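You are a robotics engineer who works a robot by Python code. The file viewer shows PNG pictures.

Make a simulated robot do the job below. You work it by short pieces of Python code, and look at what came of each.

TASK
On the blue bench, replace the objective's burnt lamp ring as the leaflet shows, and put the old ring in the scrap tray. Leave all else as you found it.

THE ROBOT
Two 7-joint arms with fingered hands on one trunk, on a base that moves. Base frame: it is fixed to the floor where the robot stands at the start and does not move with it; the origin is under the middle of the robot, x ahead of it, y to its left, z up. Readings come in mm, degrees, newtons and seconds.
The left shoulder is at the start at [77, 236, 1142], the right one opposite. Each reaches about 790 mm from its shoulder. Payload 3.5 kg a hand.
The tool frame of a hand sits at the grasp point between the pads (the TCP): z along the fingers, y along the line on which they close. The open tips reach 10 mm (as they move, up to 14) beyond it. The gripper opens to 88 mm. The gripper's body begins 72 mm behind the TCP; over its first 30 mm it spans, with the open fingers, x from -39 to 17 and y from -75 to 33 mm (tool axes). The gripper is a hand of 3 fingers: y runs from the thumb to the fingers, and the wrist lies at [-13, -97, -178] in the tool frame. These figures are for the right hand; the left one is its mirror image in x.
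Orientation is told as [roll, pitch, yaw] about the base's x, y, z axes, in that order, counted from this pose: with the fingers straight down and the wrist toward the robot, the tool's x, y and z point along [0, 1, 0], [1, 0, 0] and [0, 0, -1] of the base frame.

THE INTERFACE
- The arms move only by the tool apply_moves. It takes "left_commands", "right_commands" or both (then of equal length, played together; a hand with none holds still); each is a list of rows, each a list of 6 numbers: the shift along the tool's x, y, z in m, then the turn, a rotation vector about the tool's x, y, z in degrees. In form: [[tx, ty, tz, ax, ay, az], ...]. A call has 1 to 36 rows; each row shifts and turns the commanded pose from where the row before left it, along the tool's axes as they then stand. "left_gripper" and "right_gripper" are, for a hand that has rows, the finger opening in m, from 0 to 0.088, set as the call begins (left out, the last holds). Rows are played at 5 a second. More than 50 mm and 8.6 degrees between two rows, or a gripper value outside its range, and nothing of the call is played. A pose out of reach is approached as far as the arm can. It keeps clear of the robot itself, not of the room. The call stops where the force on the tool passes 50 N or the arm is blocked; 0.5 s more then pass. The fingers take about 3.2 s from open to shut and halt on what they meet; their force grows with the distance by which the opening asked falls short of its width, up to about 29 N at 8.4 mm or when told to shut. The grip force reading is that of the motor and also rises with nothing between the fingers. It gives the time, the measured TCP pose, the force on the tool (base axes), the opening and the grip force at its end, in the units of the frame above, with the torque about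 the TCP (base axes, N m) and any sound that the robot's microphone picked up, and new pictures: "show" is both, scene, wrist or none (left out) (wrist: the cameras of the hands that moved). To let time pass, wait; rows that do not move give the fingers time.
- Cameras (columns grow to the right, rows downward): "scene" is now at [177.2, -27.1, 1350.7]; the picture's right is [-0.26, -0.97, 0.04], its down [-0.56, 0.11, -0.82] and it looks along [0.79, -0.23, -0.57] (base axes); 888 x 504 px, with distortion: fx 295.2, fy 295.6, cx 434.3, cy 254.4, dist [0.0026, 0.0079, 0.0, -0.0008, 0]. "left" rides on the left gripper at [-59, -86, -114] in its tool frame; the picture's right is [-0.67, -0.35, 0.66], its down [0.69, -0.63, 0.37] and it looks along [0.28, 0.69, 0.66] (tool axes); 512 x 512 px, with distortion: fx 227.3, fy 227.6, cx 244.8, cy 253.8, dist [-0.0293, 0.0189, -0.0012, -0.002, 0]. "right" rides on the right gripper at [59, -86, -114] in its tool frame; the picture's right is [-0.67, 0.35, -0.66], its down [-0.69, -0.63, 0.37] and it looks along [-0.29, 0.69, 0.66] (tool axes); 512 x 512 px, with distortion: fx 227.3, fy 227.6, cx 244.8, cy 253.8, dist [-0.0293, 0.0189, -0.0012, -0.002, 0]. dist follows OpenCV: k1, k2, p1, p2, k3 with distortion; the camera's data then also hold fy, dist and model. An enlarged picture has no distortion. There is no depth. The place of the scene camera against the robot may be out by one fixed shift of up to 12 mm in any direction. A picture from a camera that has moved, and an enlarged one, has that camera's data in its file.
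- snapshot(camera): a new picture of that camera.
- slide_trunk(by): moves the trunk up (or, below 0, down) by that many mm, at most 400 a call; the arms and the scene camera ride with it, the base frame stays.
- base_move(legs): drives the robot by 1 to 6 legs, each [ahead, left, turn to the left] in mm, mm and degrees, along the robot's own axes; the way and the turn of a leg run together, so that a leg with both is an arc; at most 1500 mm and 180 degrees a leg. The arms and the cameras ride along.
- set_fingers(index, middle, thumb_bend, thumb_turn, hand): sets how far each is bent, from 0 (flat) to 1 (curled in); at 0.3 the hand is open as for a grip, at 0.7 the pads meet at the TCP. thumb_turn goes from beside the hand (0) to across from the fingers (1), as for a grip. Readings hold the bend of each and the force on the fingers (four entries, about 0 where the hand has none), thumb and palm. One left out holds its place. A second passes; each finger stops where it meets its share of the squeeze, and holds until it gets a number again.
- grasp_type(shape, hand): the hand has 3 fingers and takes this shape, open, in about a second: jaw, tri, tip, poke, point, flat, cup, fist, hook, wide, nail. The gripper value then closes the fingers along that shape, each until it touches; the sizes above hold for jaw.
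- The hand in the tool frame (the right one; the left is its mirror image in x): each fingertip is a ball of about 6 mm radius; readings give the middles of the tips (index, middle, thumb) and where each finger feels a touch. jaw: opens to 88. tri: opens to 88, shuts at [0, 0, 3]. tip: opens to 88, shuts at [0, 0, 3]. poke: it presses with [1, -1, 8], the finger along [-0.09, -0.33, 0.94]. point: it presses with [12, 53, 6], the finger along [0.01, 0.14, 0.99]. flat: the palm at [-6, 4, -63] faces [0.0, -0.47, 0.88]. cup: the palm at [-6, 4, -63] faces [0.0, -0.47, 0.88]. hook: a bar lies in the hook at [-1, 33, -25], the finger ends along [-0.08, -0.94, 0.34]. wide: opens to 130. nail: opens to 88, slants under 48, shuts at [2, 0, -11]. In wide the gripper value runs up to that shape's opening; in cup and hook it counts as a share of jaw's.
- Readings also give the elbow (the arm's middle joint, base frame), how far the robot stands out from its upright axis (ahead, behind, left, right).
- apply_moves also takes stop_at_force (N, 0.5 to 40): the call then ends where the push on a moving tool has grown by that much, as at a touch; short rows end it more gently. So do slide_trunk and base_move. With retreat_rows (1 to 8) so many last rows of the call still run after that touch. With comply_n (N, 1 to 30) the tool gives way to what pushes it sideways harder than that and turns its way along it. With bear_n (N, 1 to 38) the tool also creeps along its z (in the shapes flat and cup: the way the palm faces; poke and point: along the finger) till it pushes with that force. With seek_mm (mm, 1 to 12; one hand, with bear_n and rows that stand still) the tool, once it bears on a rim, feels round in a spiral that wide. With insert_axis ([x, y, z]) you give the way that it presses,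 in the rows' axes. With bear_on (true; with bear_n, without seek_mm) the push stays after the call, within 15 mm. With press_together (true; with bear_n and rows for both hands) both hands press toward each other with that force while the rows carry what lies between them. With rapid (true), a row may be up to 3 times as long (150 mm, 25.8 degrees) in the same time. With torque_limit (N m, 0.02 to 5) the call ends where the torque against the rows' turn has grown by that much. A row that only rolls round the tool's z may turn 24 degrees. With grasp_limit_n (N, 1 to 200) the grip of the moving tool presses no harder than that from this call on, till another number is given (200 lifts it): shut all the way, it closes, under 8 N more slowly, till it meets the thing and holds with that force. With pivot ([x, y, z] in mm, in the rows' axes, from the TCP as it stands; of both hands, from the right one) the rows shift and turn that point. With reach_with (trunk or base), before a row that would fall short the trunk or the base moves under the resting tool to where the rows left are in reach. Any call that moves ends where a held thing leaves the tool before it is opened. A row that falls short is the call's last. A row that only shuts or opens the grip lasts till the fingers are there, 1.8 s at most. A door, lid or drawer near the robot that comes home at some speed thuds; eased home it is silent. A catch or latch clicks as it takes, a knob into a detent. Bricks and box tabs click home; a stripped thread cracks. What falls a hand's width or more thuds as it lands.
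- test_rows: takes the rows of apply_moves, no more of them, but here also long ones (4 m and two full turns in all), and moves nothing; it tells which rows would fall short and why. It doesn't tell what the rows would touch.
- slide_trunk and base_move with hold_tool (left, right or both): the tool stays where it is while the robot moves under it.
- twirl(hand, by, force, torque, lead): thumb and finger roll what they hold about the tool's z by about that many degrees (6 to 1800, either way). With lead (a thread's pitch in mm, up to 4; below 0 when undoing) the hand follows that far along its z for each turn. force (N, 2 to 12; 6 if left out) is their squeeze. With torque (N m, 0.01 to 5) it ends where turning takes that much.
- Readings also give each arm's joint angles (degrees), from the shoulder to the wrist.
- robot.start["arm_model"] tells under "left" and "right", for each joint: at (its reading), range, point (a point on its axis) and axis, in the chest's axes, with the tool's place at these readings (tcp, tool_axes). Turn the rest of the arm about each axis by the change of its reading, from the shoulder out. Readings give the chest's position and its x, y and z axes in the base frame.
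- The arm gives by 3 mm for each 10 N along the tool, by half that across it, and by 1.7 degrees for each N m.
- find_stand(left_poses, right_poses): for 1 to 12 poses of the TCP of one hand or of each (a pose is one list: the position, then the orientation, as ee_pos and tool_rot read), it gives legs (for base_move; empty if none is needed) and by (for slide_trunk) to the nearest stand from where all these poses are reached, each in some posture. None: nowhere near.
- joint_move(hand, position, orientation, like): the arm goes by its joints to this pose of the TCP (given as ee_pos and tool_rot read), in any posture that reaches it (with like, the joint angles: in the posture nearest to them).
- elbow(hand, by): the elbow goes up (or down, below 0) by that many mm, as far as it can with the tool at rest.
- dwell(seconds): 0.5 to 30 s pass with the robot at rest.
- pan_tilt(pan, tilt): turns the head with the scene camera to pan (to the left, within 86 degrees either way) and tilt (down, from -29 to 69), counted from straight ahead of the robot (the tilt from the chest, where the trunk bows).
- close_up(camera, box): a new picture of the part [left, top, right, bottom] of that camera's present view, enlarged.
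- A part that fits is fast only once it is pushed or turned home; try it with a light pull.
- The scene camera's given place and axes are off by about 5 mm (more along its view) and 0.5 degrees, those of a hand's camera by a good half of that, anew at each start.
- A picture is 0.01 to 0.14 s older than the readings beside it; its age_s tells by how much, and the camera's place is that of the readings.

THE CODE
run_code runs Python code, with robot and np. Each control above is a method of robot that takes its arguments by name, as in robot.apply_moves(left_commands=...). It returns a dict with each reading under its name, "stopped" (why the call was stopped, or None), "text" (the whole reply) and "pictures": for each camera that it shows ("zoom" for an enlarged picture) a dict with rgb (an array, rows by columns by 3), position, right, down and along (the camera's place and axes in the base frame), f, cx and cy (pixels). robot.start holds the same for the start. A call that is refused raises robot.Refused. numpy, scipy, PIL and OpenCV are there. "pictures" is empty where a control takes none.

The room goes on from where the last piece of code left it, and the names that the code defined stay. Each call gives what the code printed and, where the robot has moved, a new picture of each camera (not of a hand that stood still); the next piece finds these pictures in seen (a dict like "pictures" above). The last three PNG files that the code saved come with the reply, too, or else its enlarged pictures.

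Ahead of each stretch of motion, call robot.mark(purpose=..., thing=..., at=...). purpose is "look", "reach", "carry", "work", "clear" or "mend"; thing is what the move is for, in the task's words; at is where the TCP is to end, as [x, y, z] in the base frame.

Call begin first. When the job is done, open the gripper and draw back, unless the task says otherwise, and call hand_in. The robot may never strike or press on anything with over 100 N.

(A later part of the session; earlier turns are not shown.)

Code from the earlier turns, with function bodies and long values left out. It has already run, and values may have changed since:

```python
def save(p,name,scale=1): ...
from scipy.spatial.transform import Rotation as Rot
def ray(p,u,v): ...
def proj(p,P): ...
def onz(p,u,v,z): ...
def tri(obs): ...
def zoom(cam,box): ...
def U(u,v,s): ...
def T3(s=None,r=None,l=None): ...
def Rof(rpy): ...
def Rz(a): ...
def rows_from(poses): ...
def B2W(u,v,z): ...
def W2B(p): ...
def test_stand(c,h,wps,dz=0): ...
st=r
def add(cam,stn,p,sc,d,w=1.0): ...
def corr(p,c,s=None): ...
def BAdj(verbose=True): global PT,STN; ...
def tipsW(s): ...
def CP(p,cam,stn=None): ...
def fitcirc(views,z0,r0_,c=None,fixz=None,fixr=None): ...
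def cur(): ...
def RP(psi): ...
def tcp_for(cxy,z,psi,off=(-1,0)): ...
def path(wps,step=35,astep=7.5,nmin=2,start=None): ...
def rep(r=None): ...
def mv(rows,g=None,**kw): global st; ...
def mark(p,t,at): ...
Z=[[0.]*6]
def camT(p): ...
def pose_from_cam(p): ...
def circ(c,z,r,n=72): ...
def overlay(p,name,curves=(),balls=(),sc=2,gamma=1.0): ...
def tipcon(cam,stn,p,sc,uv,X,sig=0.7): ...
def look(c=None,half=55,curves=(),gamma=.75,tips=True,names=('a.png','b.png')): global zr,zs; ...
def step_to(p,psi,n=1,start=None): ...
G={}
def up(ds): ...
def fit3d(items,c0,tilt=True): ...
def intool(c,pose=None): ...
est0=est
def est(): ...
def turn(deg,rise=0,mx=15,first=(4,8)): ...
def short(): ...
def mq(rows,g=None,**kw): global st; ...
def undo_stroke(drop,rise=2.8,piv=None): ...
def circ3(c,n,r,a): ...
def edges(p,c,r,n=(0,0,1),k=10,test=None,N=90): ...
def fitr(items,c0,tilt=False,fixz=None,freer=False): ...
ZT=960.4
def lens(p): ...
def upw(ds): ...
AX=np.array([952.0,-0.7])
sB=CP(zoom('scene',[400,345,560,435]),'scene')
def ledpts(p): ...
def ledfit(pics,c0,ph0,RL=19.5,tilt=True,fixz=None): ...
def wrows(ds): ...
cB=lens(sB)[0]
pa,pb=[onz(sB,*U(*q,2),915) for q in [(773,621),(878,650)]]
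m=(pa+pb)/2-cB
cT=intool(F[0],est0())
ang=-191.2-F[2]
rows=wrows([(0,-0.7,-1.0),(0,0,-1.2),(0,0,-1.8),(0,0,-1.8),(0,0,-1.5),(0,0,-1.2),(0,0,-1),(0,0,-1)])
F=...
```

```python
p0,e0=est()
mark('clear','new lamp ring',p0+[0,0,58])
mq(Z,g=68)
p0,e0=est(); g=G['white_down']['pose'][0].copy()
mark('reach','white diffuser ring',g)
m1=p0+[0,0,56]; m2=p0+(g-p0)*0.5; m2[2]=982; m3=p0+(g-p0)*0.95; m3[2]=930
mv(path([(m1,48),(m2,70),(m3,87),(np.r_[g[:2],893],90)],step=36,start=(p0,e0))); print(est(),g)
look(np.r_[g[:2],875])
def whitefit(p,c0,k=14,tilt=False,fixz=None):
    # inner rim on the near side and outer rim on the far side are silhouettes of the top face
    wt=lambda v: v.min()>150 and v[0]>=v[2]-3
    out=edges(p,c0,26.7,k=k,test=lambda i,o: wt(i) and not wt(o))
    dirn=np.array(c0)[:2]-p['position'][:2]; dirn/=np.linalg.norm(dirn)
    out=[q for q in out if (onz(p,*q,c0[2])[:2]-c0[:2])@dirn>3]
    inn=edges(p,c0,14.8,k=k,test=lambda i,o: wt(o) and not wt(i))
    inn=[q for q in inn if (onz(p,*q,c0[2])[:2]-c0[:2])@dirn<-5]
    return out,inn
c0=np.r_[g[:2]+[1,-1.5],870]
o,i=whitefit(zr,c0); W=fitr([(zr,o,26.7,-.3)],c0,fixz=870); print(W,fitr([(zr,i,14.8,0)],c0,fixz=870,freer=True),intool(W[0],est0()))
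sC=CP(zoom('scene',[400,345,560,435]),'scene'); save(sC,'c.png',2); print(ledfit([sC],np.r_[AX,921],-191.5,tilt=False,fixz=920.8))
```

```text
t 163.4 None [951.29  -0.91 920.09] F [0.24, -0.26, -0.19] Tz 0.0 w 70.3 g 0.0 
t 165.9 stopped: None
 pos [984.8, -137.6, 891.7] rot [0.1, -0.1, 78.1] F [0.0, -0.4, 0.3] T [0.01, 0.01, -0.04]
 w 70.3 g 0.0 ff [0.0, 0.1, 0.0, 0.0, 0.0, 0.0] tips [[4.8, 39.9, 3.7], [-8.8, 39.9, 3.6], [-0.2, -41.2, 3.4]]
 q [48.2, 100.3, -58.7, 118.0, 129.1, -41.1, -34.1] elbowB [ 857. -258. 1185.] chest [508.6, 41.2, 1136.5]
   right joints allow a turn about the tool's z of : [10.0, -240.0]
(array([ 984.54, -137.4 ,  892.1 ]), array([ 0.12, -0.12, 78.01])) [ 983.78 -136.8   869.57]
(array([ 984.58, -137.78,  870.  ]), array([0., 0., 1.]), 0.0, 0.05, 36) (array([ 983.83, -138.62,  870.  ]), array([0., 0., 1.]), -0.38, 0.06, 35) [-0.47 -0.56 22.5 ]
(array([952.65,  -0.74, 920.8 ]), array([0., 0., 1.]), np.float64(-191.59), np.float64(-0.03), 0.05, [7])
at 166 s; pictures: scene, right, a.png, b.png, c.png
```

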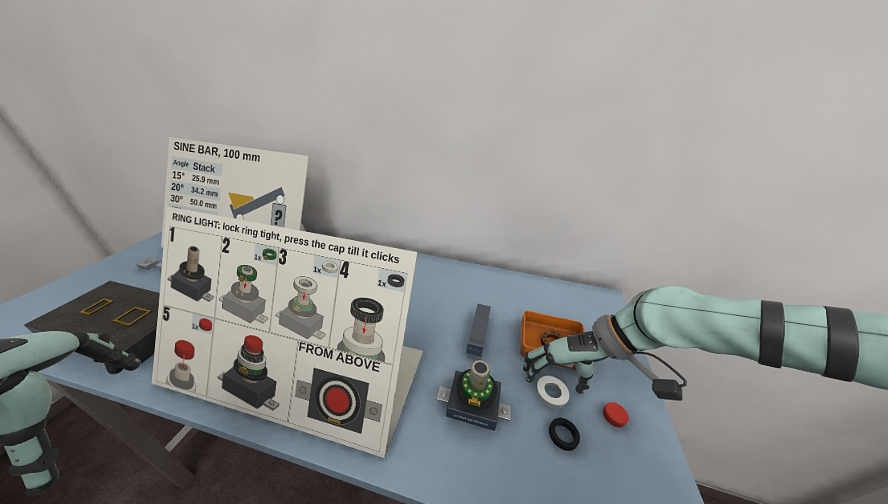

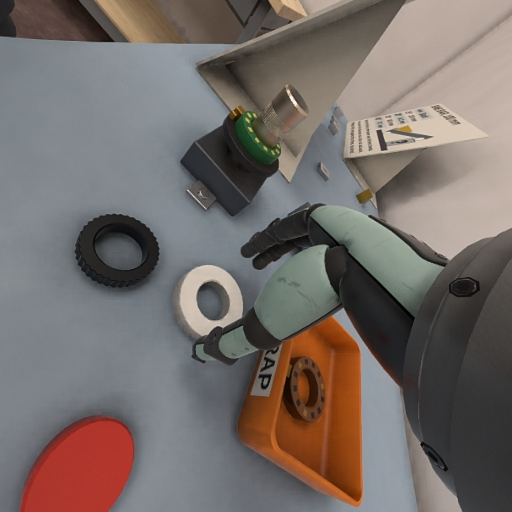

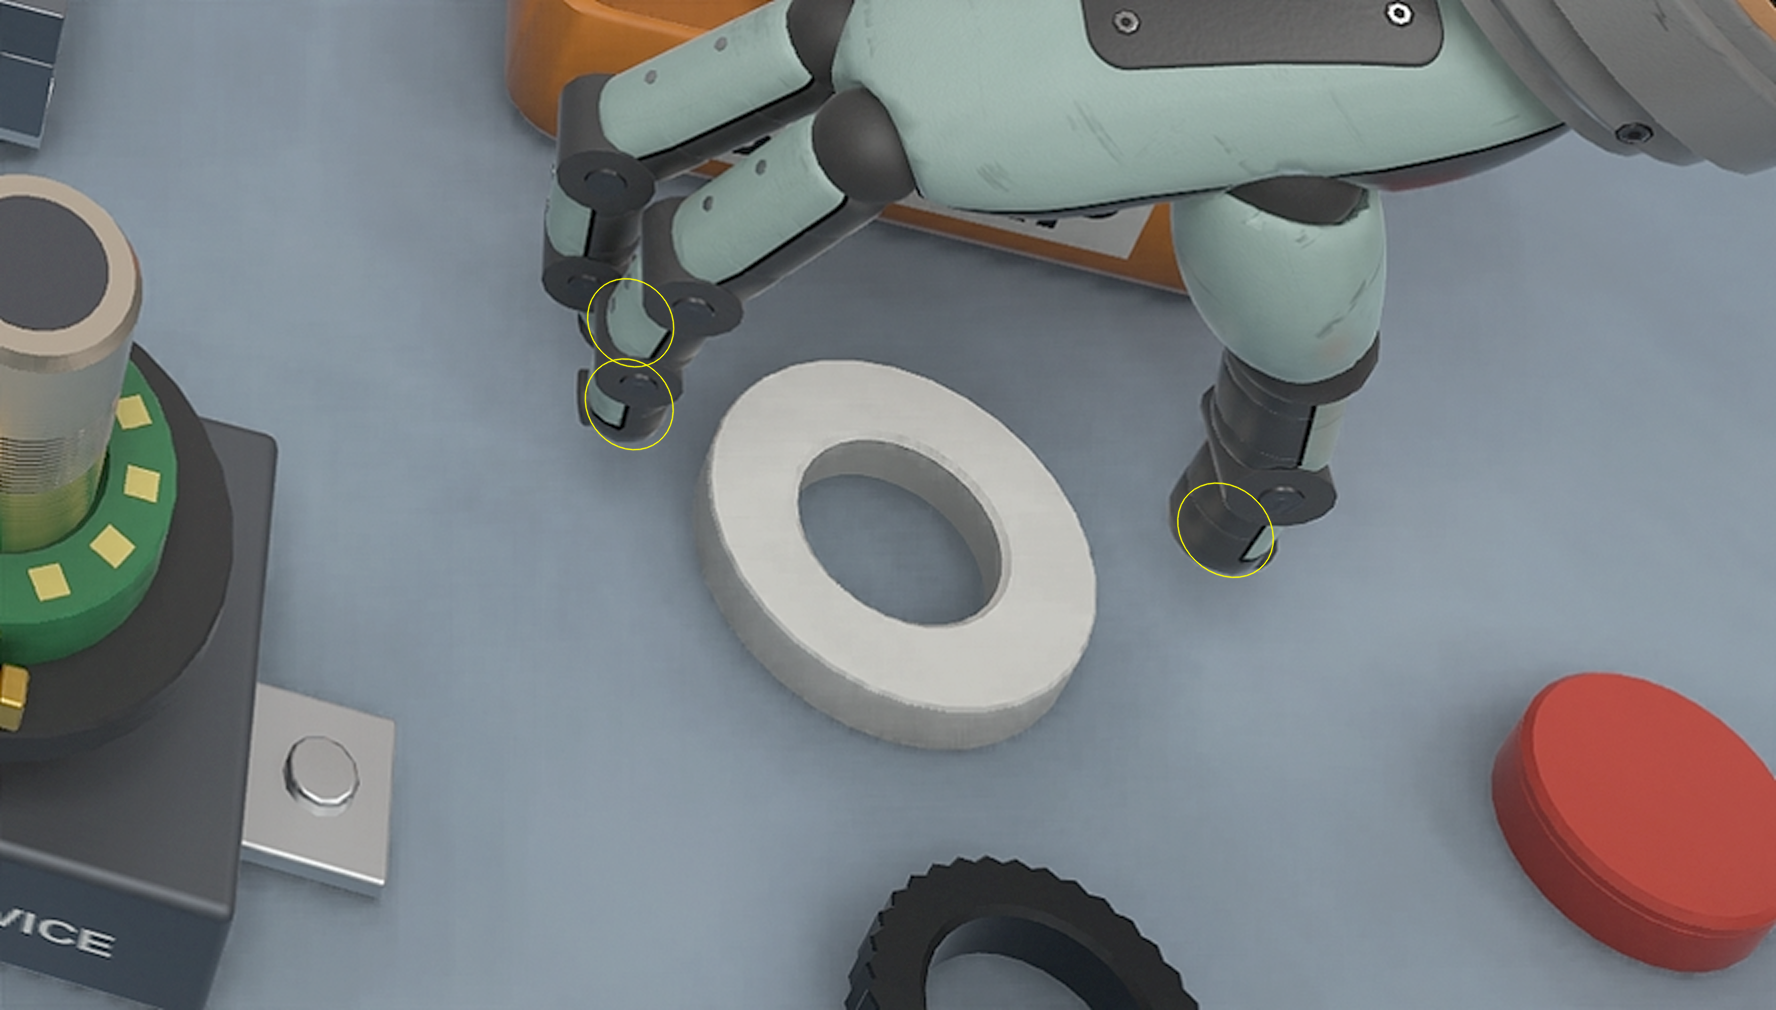

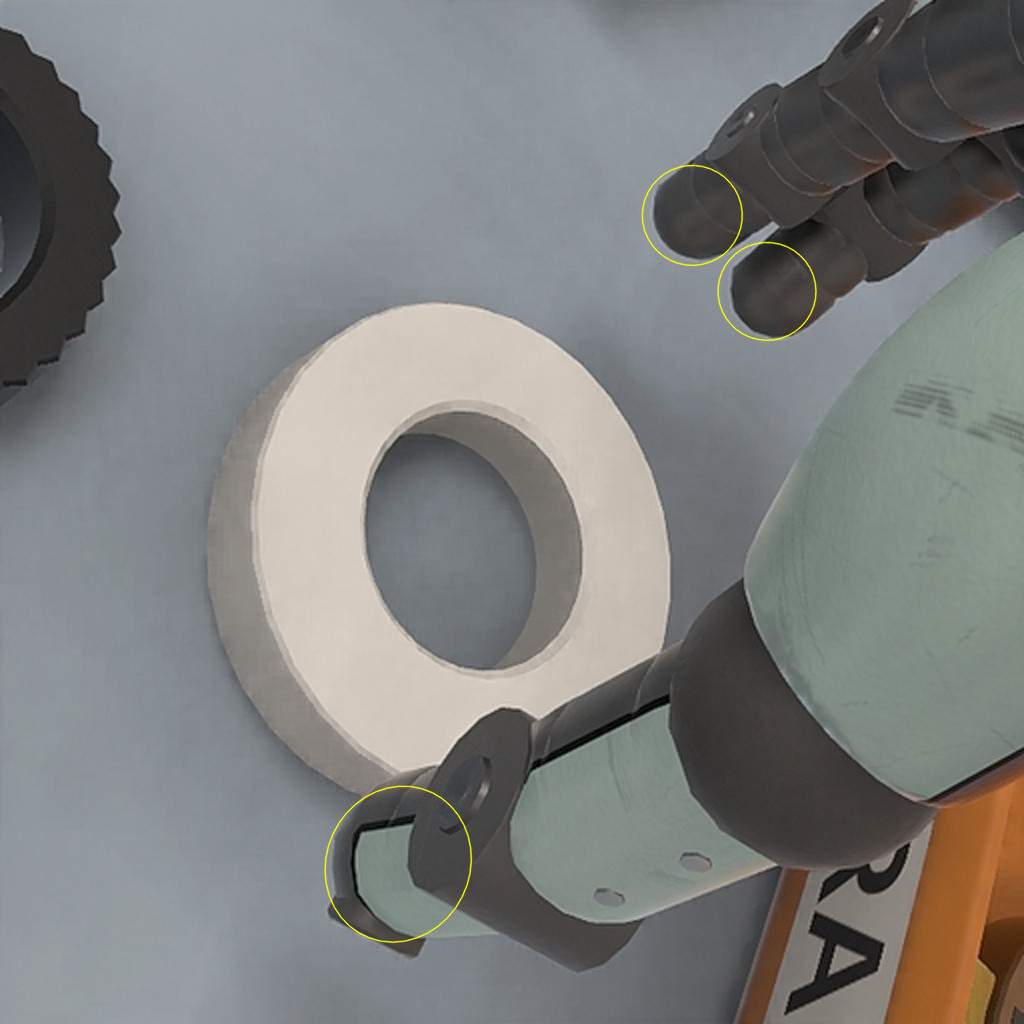

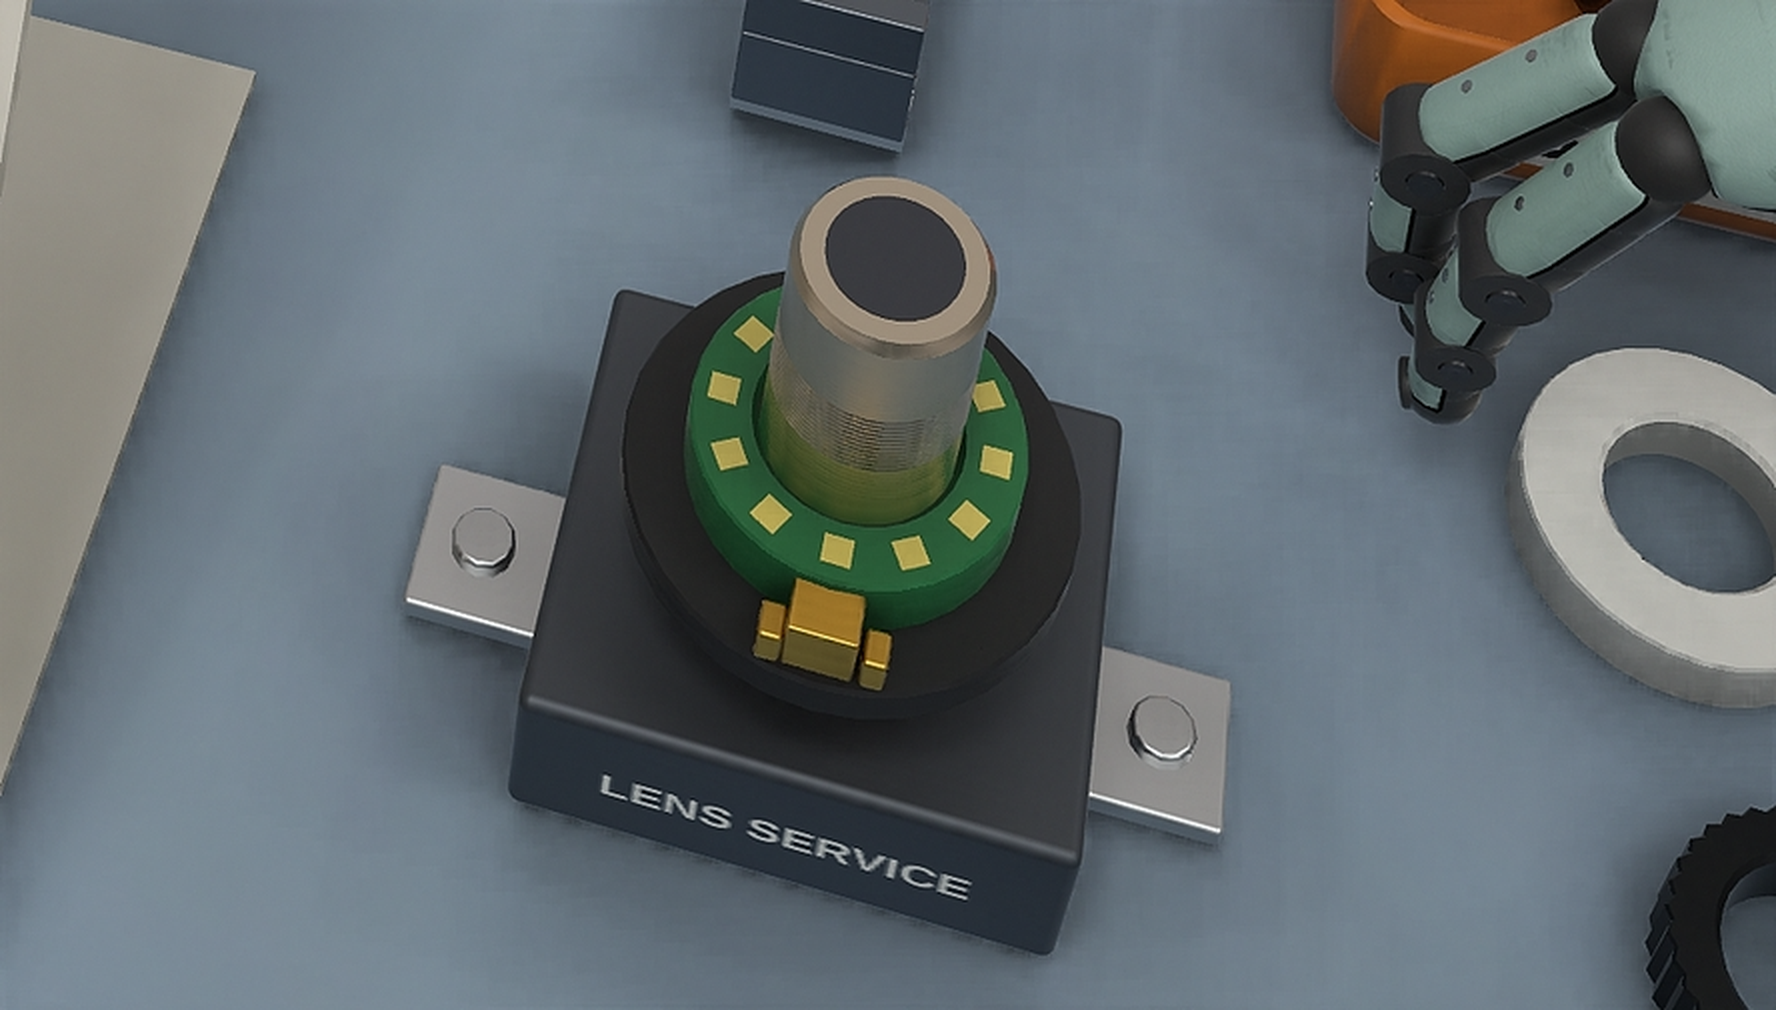

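```python
p0,e0=est0(); p0[2]=est()[0][2]
g=tcp_for(np.array([984.4,-138.0]),870.1,90,(-1,-0.3))
mv(path([(g,90)],step=12,start=(p0,e0)),g=63); print(est(),g)
mv(Z*2,g=0,grasp_limit_n=10); print(est())
assert st['right_grasp_force']>6 and st['right_gripper_width']>42
look(names=('c.png','d.png')); c0=est0()[0]+[1,0,0]
o,i=whitefit(zr,c0); W=fitr([(zr,o,26.9,-.3),(zr,i,15.1,0)],c0,fixz=c0[2]); cT=intool(W[0],est0()); print(W,cT)
assert np.abs(cT[:2]).max()<3.5
p0,e0=est(); g=tcp_for(AX+[.4,0],979,90,cT[:2])
mark('carry','white diffuser ring',np.r_[g[:2],930])
m1=p0+[0,2,55]; m2=p0+(g-p0)*0.45; m2[2]=985
mv(path([(m1,90),(m2,90),(g+[2,-10,5],90),(g,90)],step=34,start=(p0,e0))); print(est(),g)
look(np.r_[AX,968])
c0=est0()[0]+[1,0,0]
o,i=whitefit(zr,c0); o2,i2=whitefit(zs,c0)
print(fitr([(zr,o,26.9,-.3),(zr,i,15.1,0)],c0,fixz=c0[2]),fitr([(zs,o2,26.9,-.3),(zs,i2,15.1,0)],c0,fixz=est()[0][2]))
print(lens(zr),lens(zs))
```

```text
t 167.2 stopped: None
 pos [983.0, -137.1, 871.1] rot [0.2, -0.1, 79.0] F [0.1, -1.1, 1.7] T [0.03, 0.0, 0.0]
 w 63.0 g 0.0 ff [0.0, 1.6, 0.0, 0.1, 0.0, 0.0] tips [[5.0, 38.4, 2.9], [-8.9, 37.4, 2.9], [0.3, -39.0, 2.0]]
 q [46.2, 97.9, -59.4, 116.5, 127.6, -39.7, -36.7] elbowB [ 862. -253. 1173.] chest [508.5, 41.2, 1136.5]
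   right_touch : [None, [-7.8, 36.6, 10.3], None]
   right joints allow a turn about the tool's z of : [10.0, -230.0]
(array([ 983.19, -137.08,  870.61]), array([ 0.16, -0.12, 79.03])) [ 983.48 -137.51  870.1 ]
t 168.8 stopped: None
 pos [982.9, -136.9, 870.8] rot [0.3, -0.1, 79.0] F [-0.1, 0.3, 0.3] T [0.01, -0.02, -0.01]
 w 46.2 g 10.0 ff [5.9, 3.4, 0.1, 0.0, 8.4, 0.0] tips [[5.0, 28.4, 3.5], [-10.4, 25.8, 3.1], [-0.2, -31.6, 2.9]]
 q [46.2, 97.8, -59.4, 116.5, 127.6, -39.7, -36.6] elbowB [ 862. -253. 1173.] chest [508.7, 41.3, 1136.5]
   left_mean force : [0.06, -0.1, 0.03]
   right_mean force : [0.13, 0.29, 1.1]
   right_touch : [[4.2, 24.4, 3.3], [-8.7, 24.0, 3.9], [0.9, -28.0, 2.1]]
   right joints allow a turn about the tool's z of : [10.0, -230.0]
(array([ 983.09, -136.84,  870.33]), array([ 0.24, -0.11, 79.02]))
(array([ 984.18, -137.12,  869.85]), array([0., 0., 1.]), 0.0, 0.06, 23) [-0.95 -0.17 -0.  ]
t 170.9 stopped: None
 pos [950.4, 0.4, 978.5] rot [-0.2, 0.0, 78.4] F [0.3, 0.1, -0.4] T [0.02, -0.01, -0.01]
 w 45.3 g 10.2 ff [6.4, 3.5, 0.0, 0.0, 9.6, 0.0] tips [[5.0, 28.4, 3.5], [-10.4, 25.8, 3.1], [0.0, -31.8, 1.5]]
 q [71.0, 85.3, -57.1, 128.2, 110.0, -58.4, 16.2] elbowB [ 911. -193. 1172.] chest [508.5, 41.9, 1135.1]
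   right_touch : [[3.8, 24.4, 3.3], [-8.5, 22.9, 3.0], [0.7, -28.2, 1.1]]
   right joints allow a turn about the tool's z of : [100.0, -80.0]
(array([950.47,   0.94, 978.52]), array([-0.23,  0.04, 78.39])) [951.51  -0.35 979.  ]
(array([951.24,   1.13, 978.54]), array([0., 0., 1.]), 0.0, 0.13, 63) (array([951.41,  -1.17, 978.52]), array([0., 0., 1.]), 0.0, 0.24, 66)
(array([952.69,   0.02, 960.4 ]), array([0., 0., 1.]), 0.06, 0.04, 38) (array([952.47,  -0.72, 960.4 ]), array([0., 0., 1.]), 0.03, 0.03, 43)
at 171 s; pictures: scene, right, d.png, a.png, b.png
```

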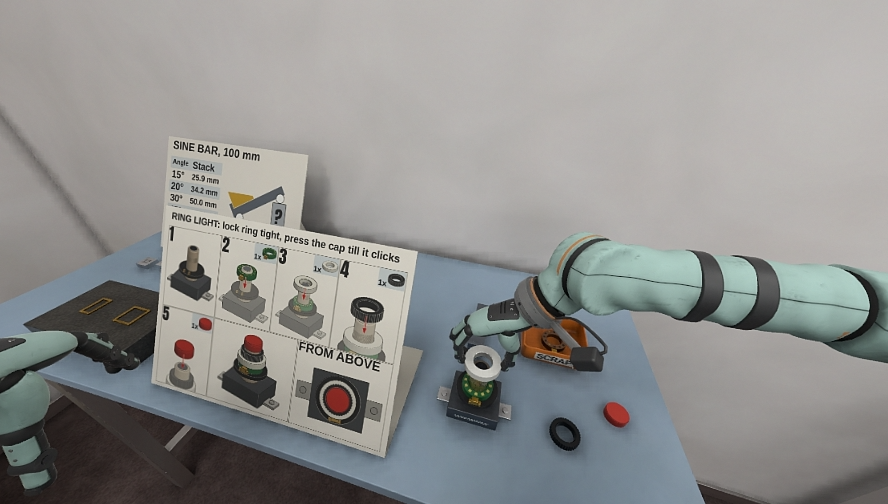

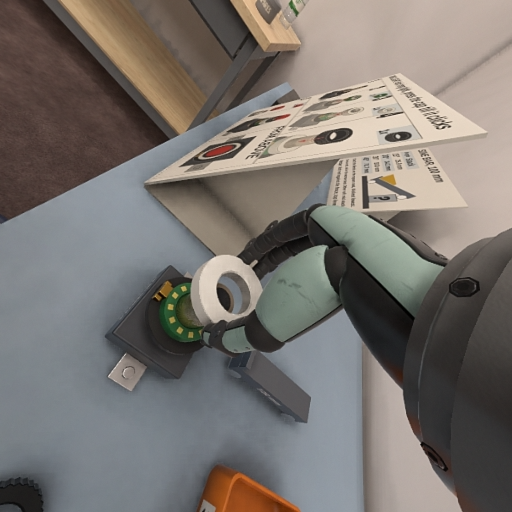

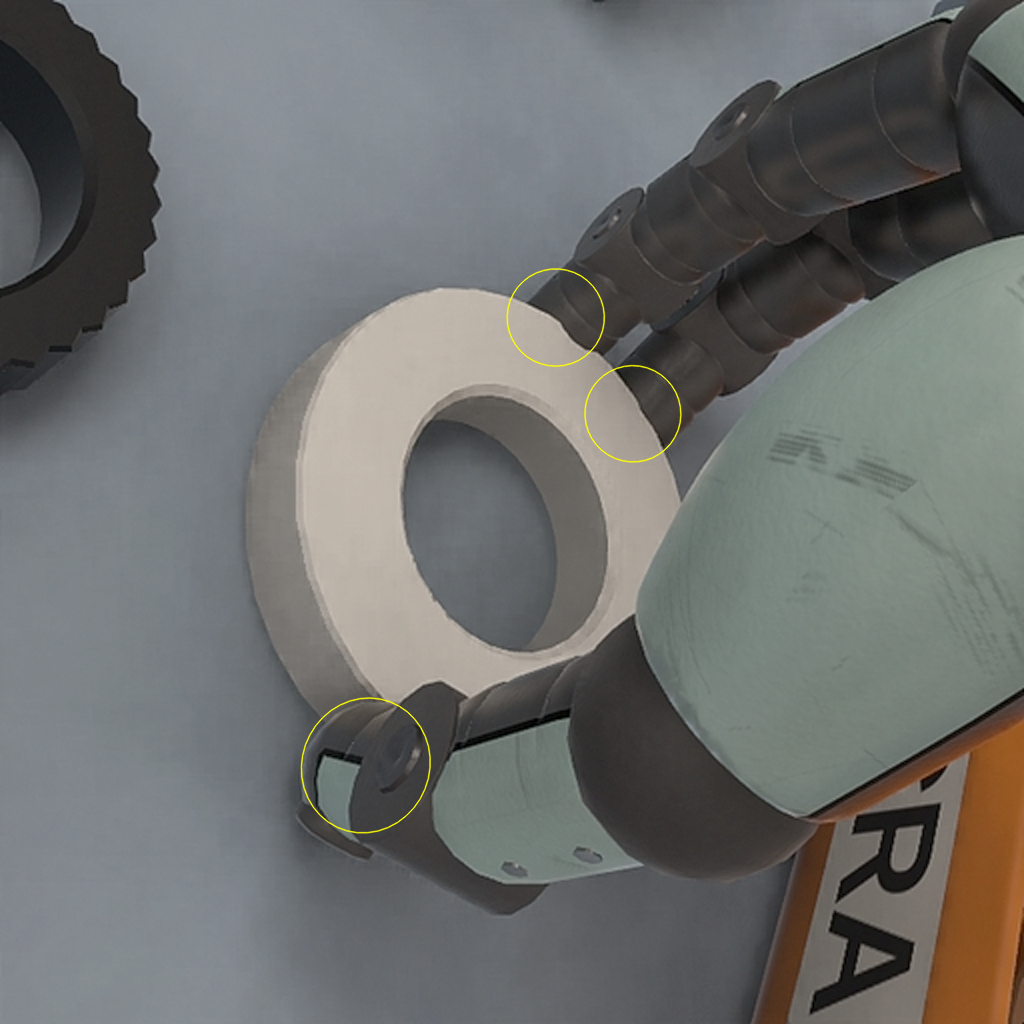

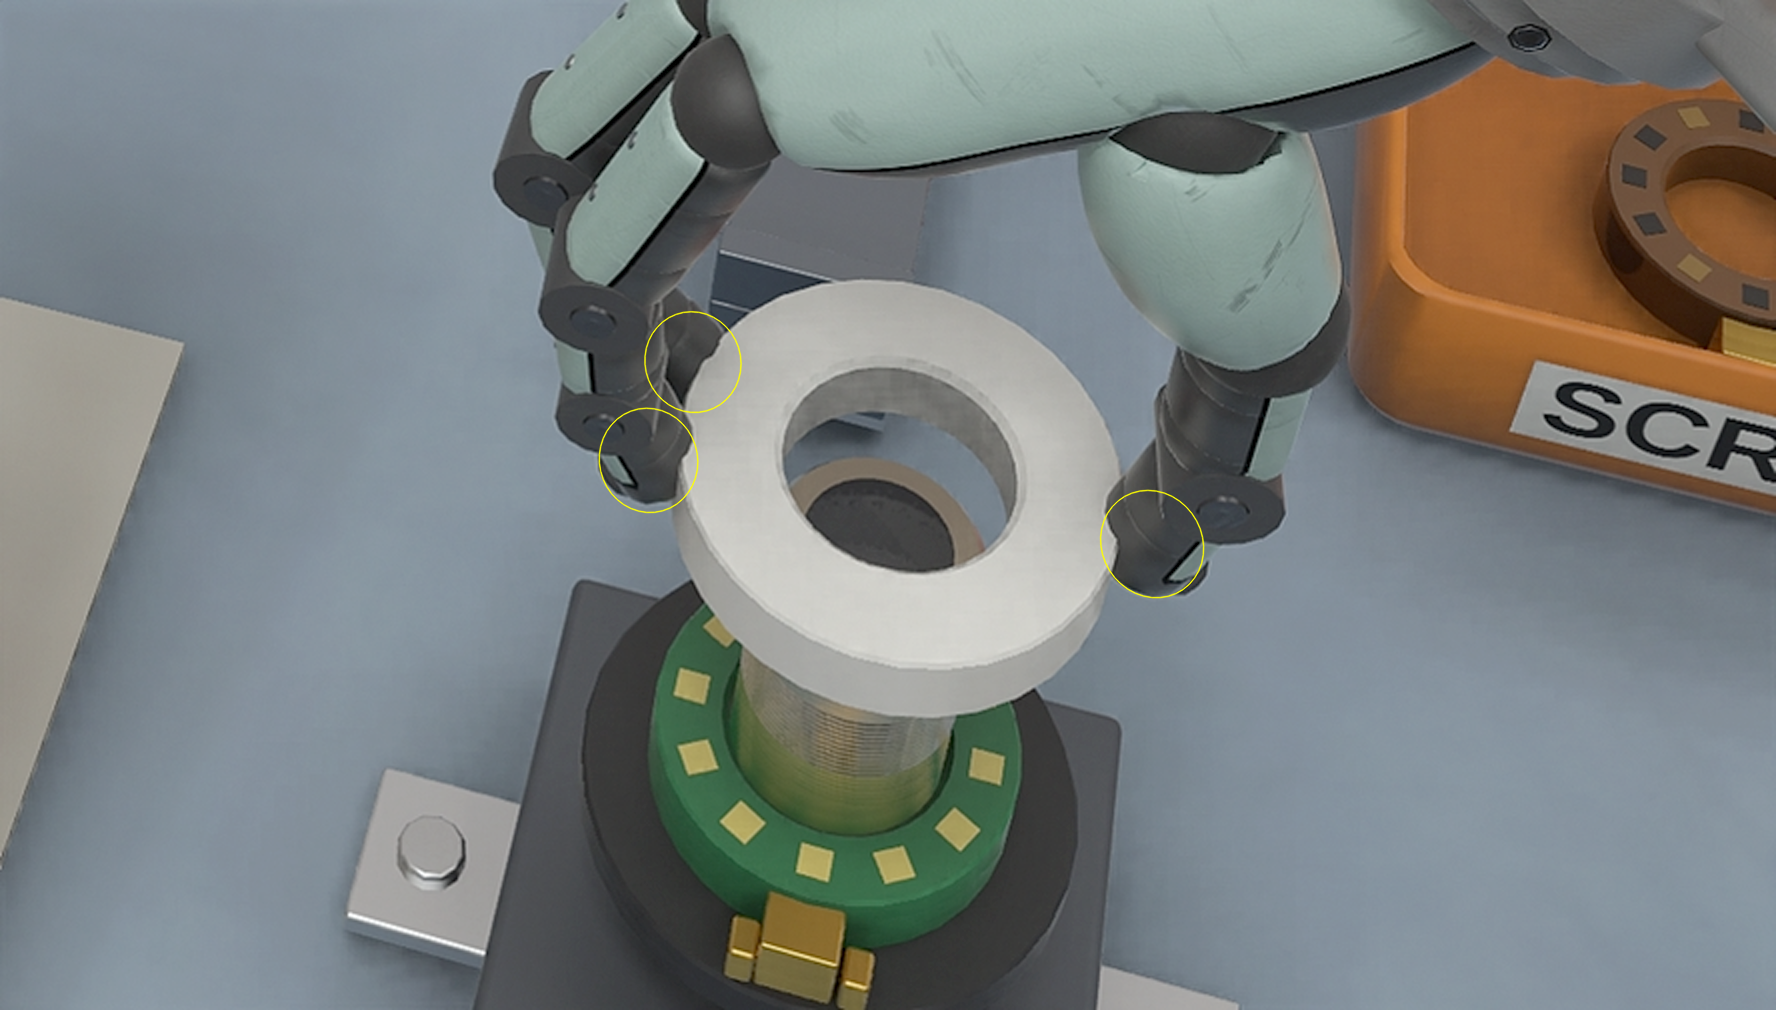

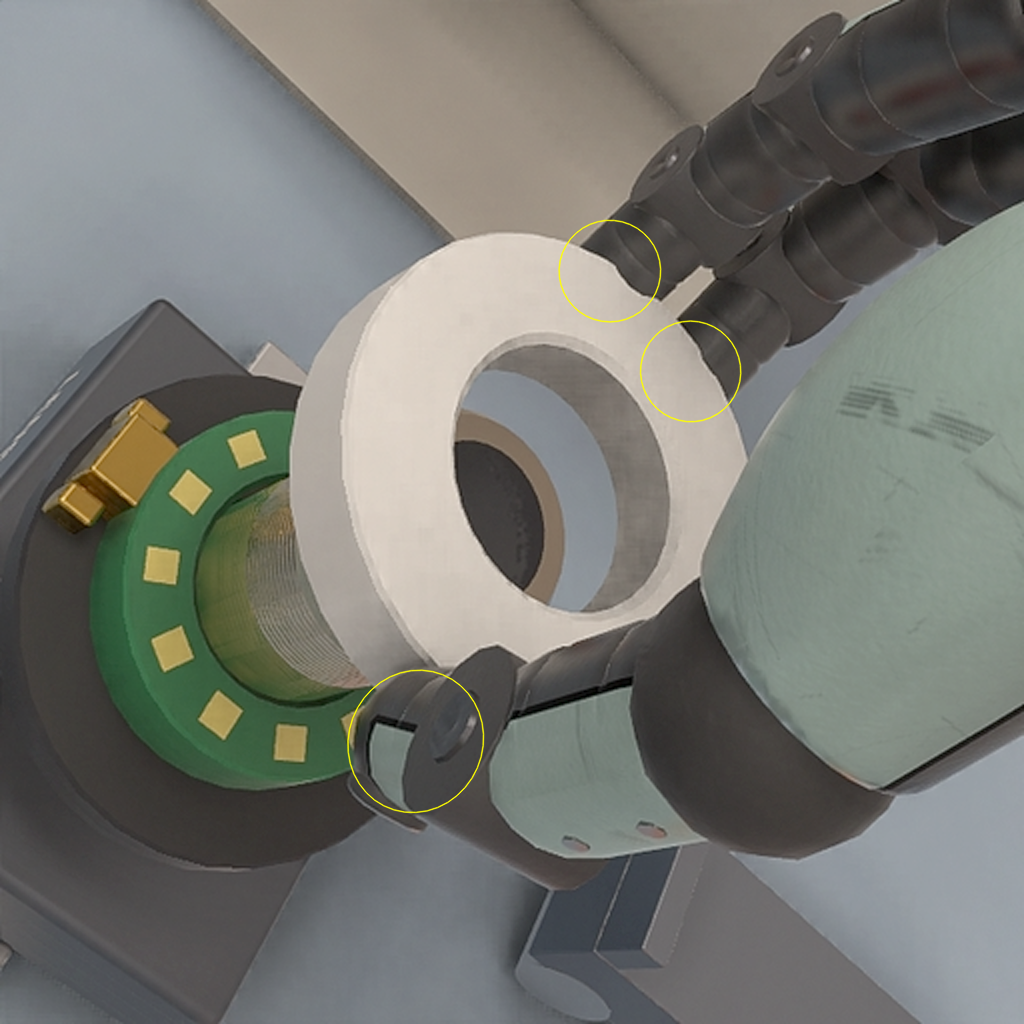

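```python
def aligned(p):
    L=lens(p); q=dict(p); q['position']=np.array(p['position'])+np.r_[AX,ZT]-L[0]; return q,L
ar,_=aligned(zr); as_,_=aligned(zs)
def px(l): return [U(u,v,2) for u,v in l]
items=[(as_,px([(783,450),(800,405),(840,375),(890,368),(950,387),(1000,435),(1017,490)]),14.2,-0.9),
       (as_,px([(740,322),(800,291),(880,279),(970,294),(1060,352),(1110,430),(700,530),(760,608),(850,658),(930,669),(1020,650),(1085,600)]),26.9,-0.4),
       (ar,px([(470,385),(500,353),(540,344),(590,358),(640,410),(669,495),(660,565),(625,605)]),14.2,-0.9),
       (ar,px([(430,255),(500,233),(570,244),(680,322),(738,432),(341,440),(355,345),(355,545),(395,630)]),26.9,-0.4)]
W=fitr(items,np.r_[AX,978.5],tilt=True,freer=True); print(W)
c,n=W[:2]; print('bottom centre',c-n*10)
cv=[circ3(c-n*.4,n,26.9+W[2],np.linspace(0,6.283,80)),circ3(c-n*.9,n,14.2+W[2],np.linspace(0,6.283,80)),circ3(c-n*9.6,n,26.9+W[2],np.linspace(0,6.283,80))]
overlay(as_,'a.png',cv); overlay(ar,'b.png',cv)
```

```text
(array([949.6 ,  -0.76, 980.18]), array([-0.03,  0.03,  1.  ]), -0.2, 0.11, 36)
bottom centre [949.9   -1.05 970.19]
at 171 s; pictures: a.png, b.png
```

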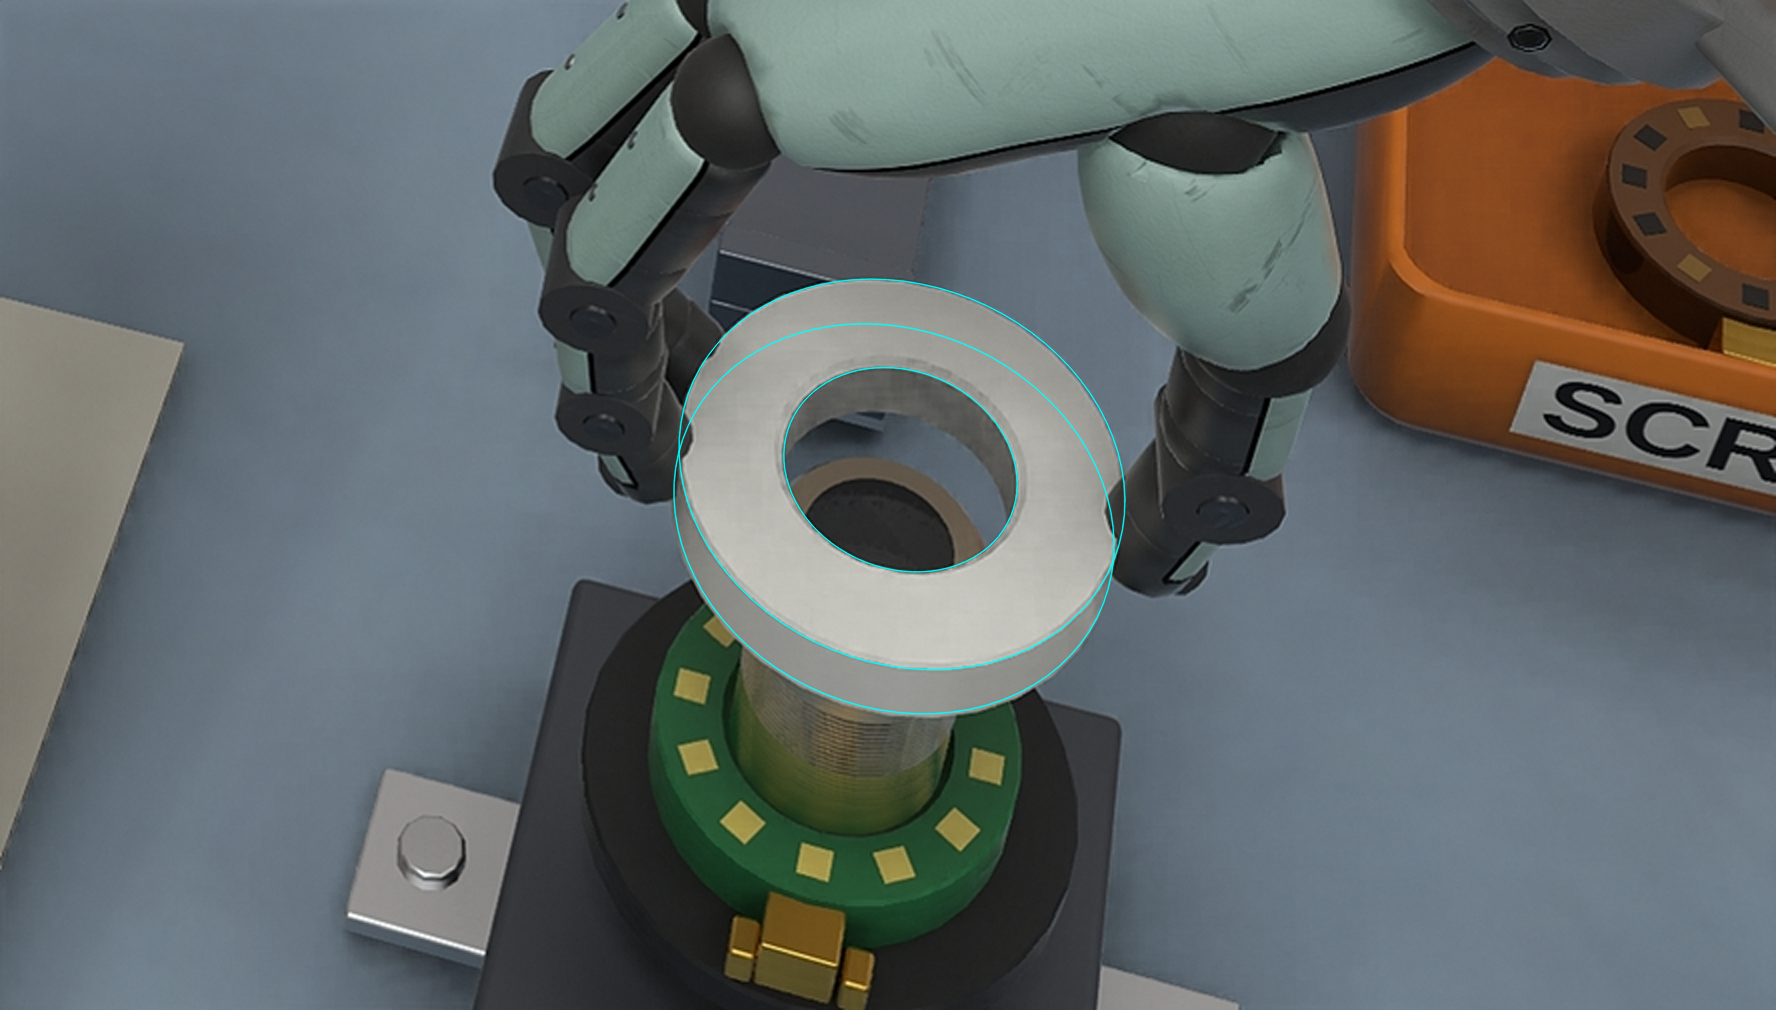

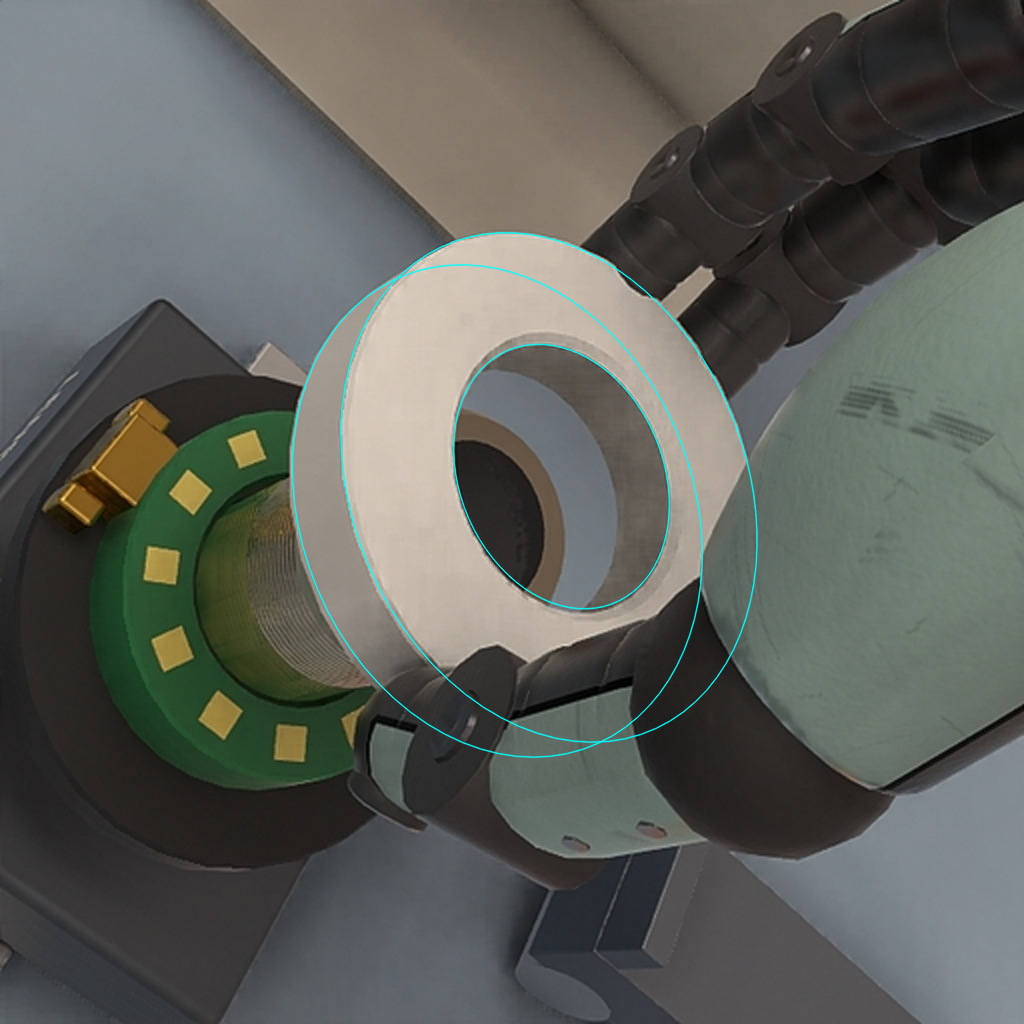

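```python
def insert_rows(cmid,n,drops,gain=0.8):
    p0,e0=est(); Ra=Rof(e0); dR=Rot.from_rotvec(np.cross(n,[0,0,1])*gain).as_matrix()
    Rb=dR@Ra; arm=np.r_[0,0,cmid[2]-p0[2]]
    sh=np.r_[AX-cmid[:2],0]-(dR@arm-arm); sh[2]=0
    poses=[(p0,Ra)]+[(p0+sh-[0,0,d],Rb) for d in np.cumsum(drops)]
    return rows_from(poses)
mark('carry','white diffuser ring',tcp_for(AX,929.5,90))
mv(insert_rows(c-n*5,n,[2.5,3,3,3,3.5]+[5]*6+[2.5,1.5,1.5,1.2,1]),stop_at_force=4); print(est())
look(np.r_[AX,935],curves=[circ(AX+[.4,0],930.6,26.7)])
```

```text
t 174.4 stopped: stopped in row 15 (right hand): the force on the tool changed by as much as was asked; the commanded pose now lies on the row's line, as far along as the tool got
 pos [952.7, 0.6, 930.5] rot [1.5, -0.7, 78.4] F [-2.3, 1.8, 0.2] T [-0.05, 0.01, -0.01]
 w 44.9 g 10.0 ff [7.1, 4.4, 0.0, 0.1, 8.7, 0.1] tips [[6.0, 27.5, 2.7], [-9.2, 27.9, 3.0], [0.0, -31.8, 1.5]]
 q [64.1, 82.8, -58.9, 126.2, 103.7, -52.3, 12.1] elbowB [ 917. -193. 1146.] chest [509.0, 42.2, 1135.8]
   right_touch : [[4.4, 25.4, 2.5], [-7.8, 22.4, 2.1], [0.1, -28.9, 1.7]]
   right joints allow a turn about the tool's z of : [90.0, -90.0]
   stopped in row 15 (right hand) : the force on the tool changed by as much as was asked; the commanded pose now lies on the row's line, as far along as the tool got
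(array([953.17,   0.6 , 930.7 ]), array([ 1.52, -0.74, 78.43]))
at 174 s; pictures: scene, right, a.png, b.png
```

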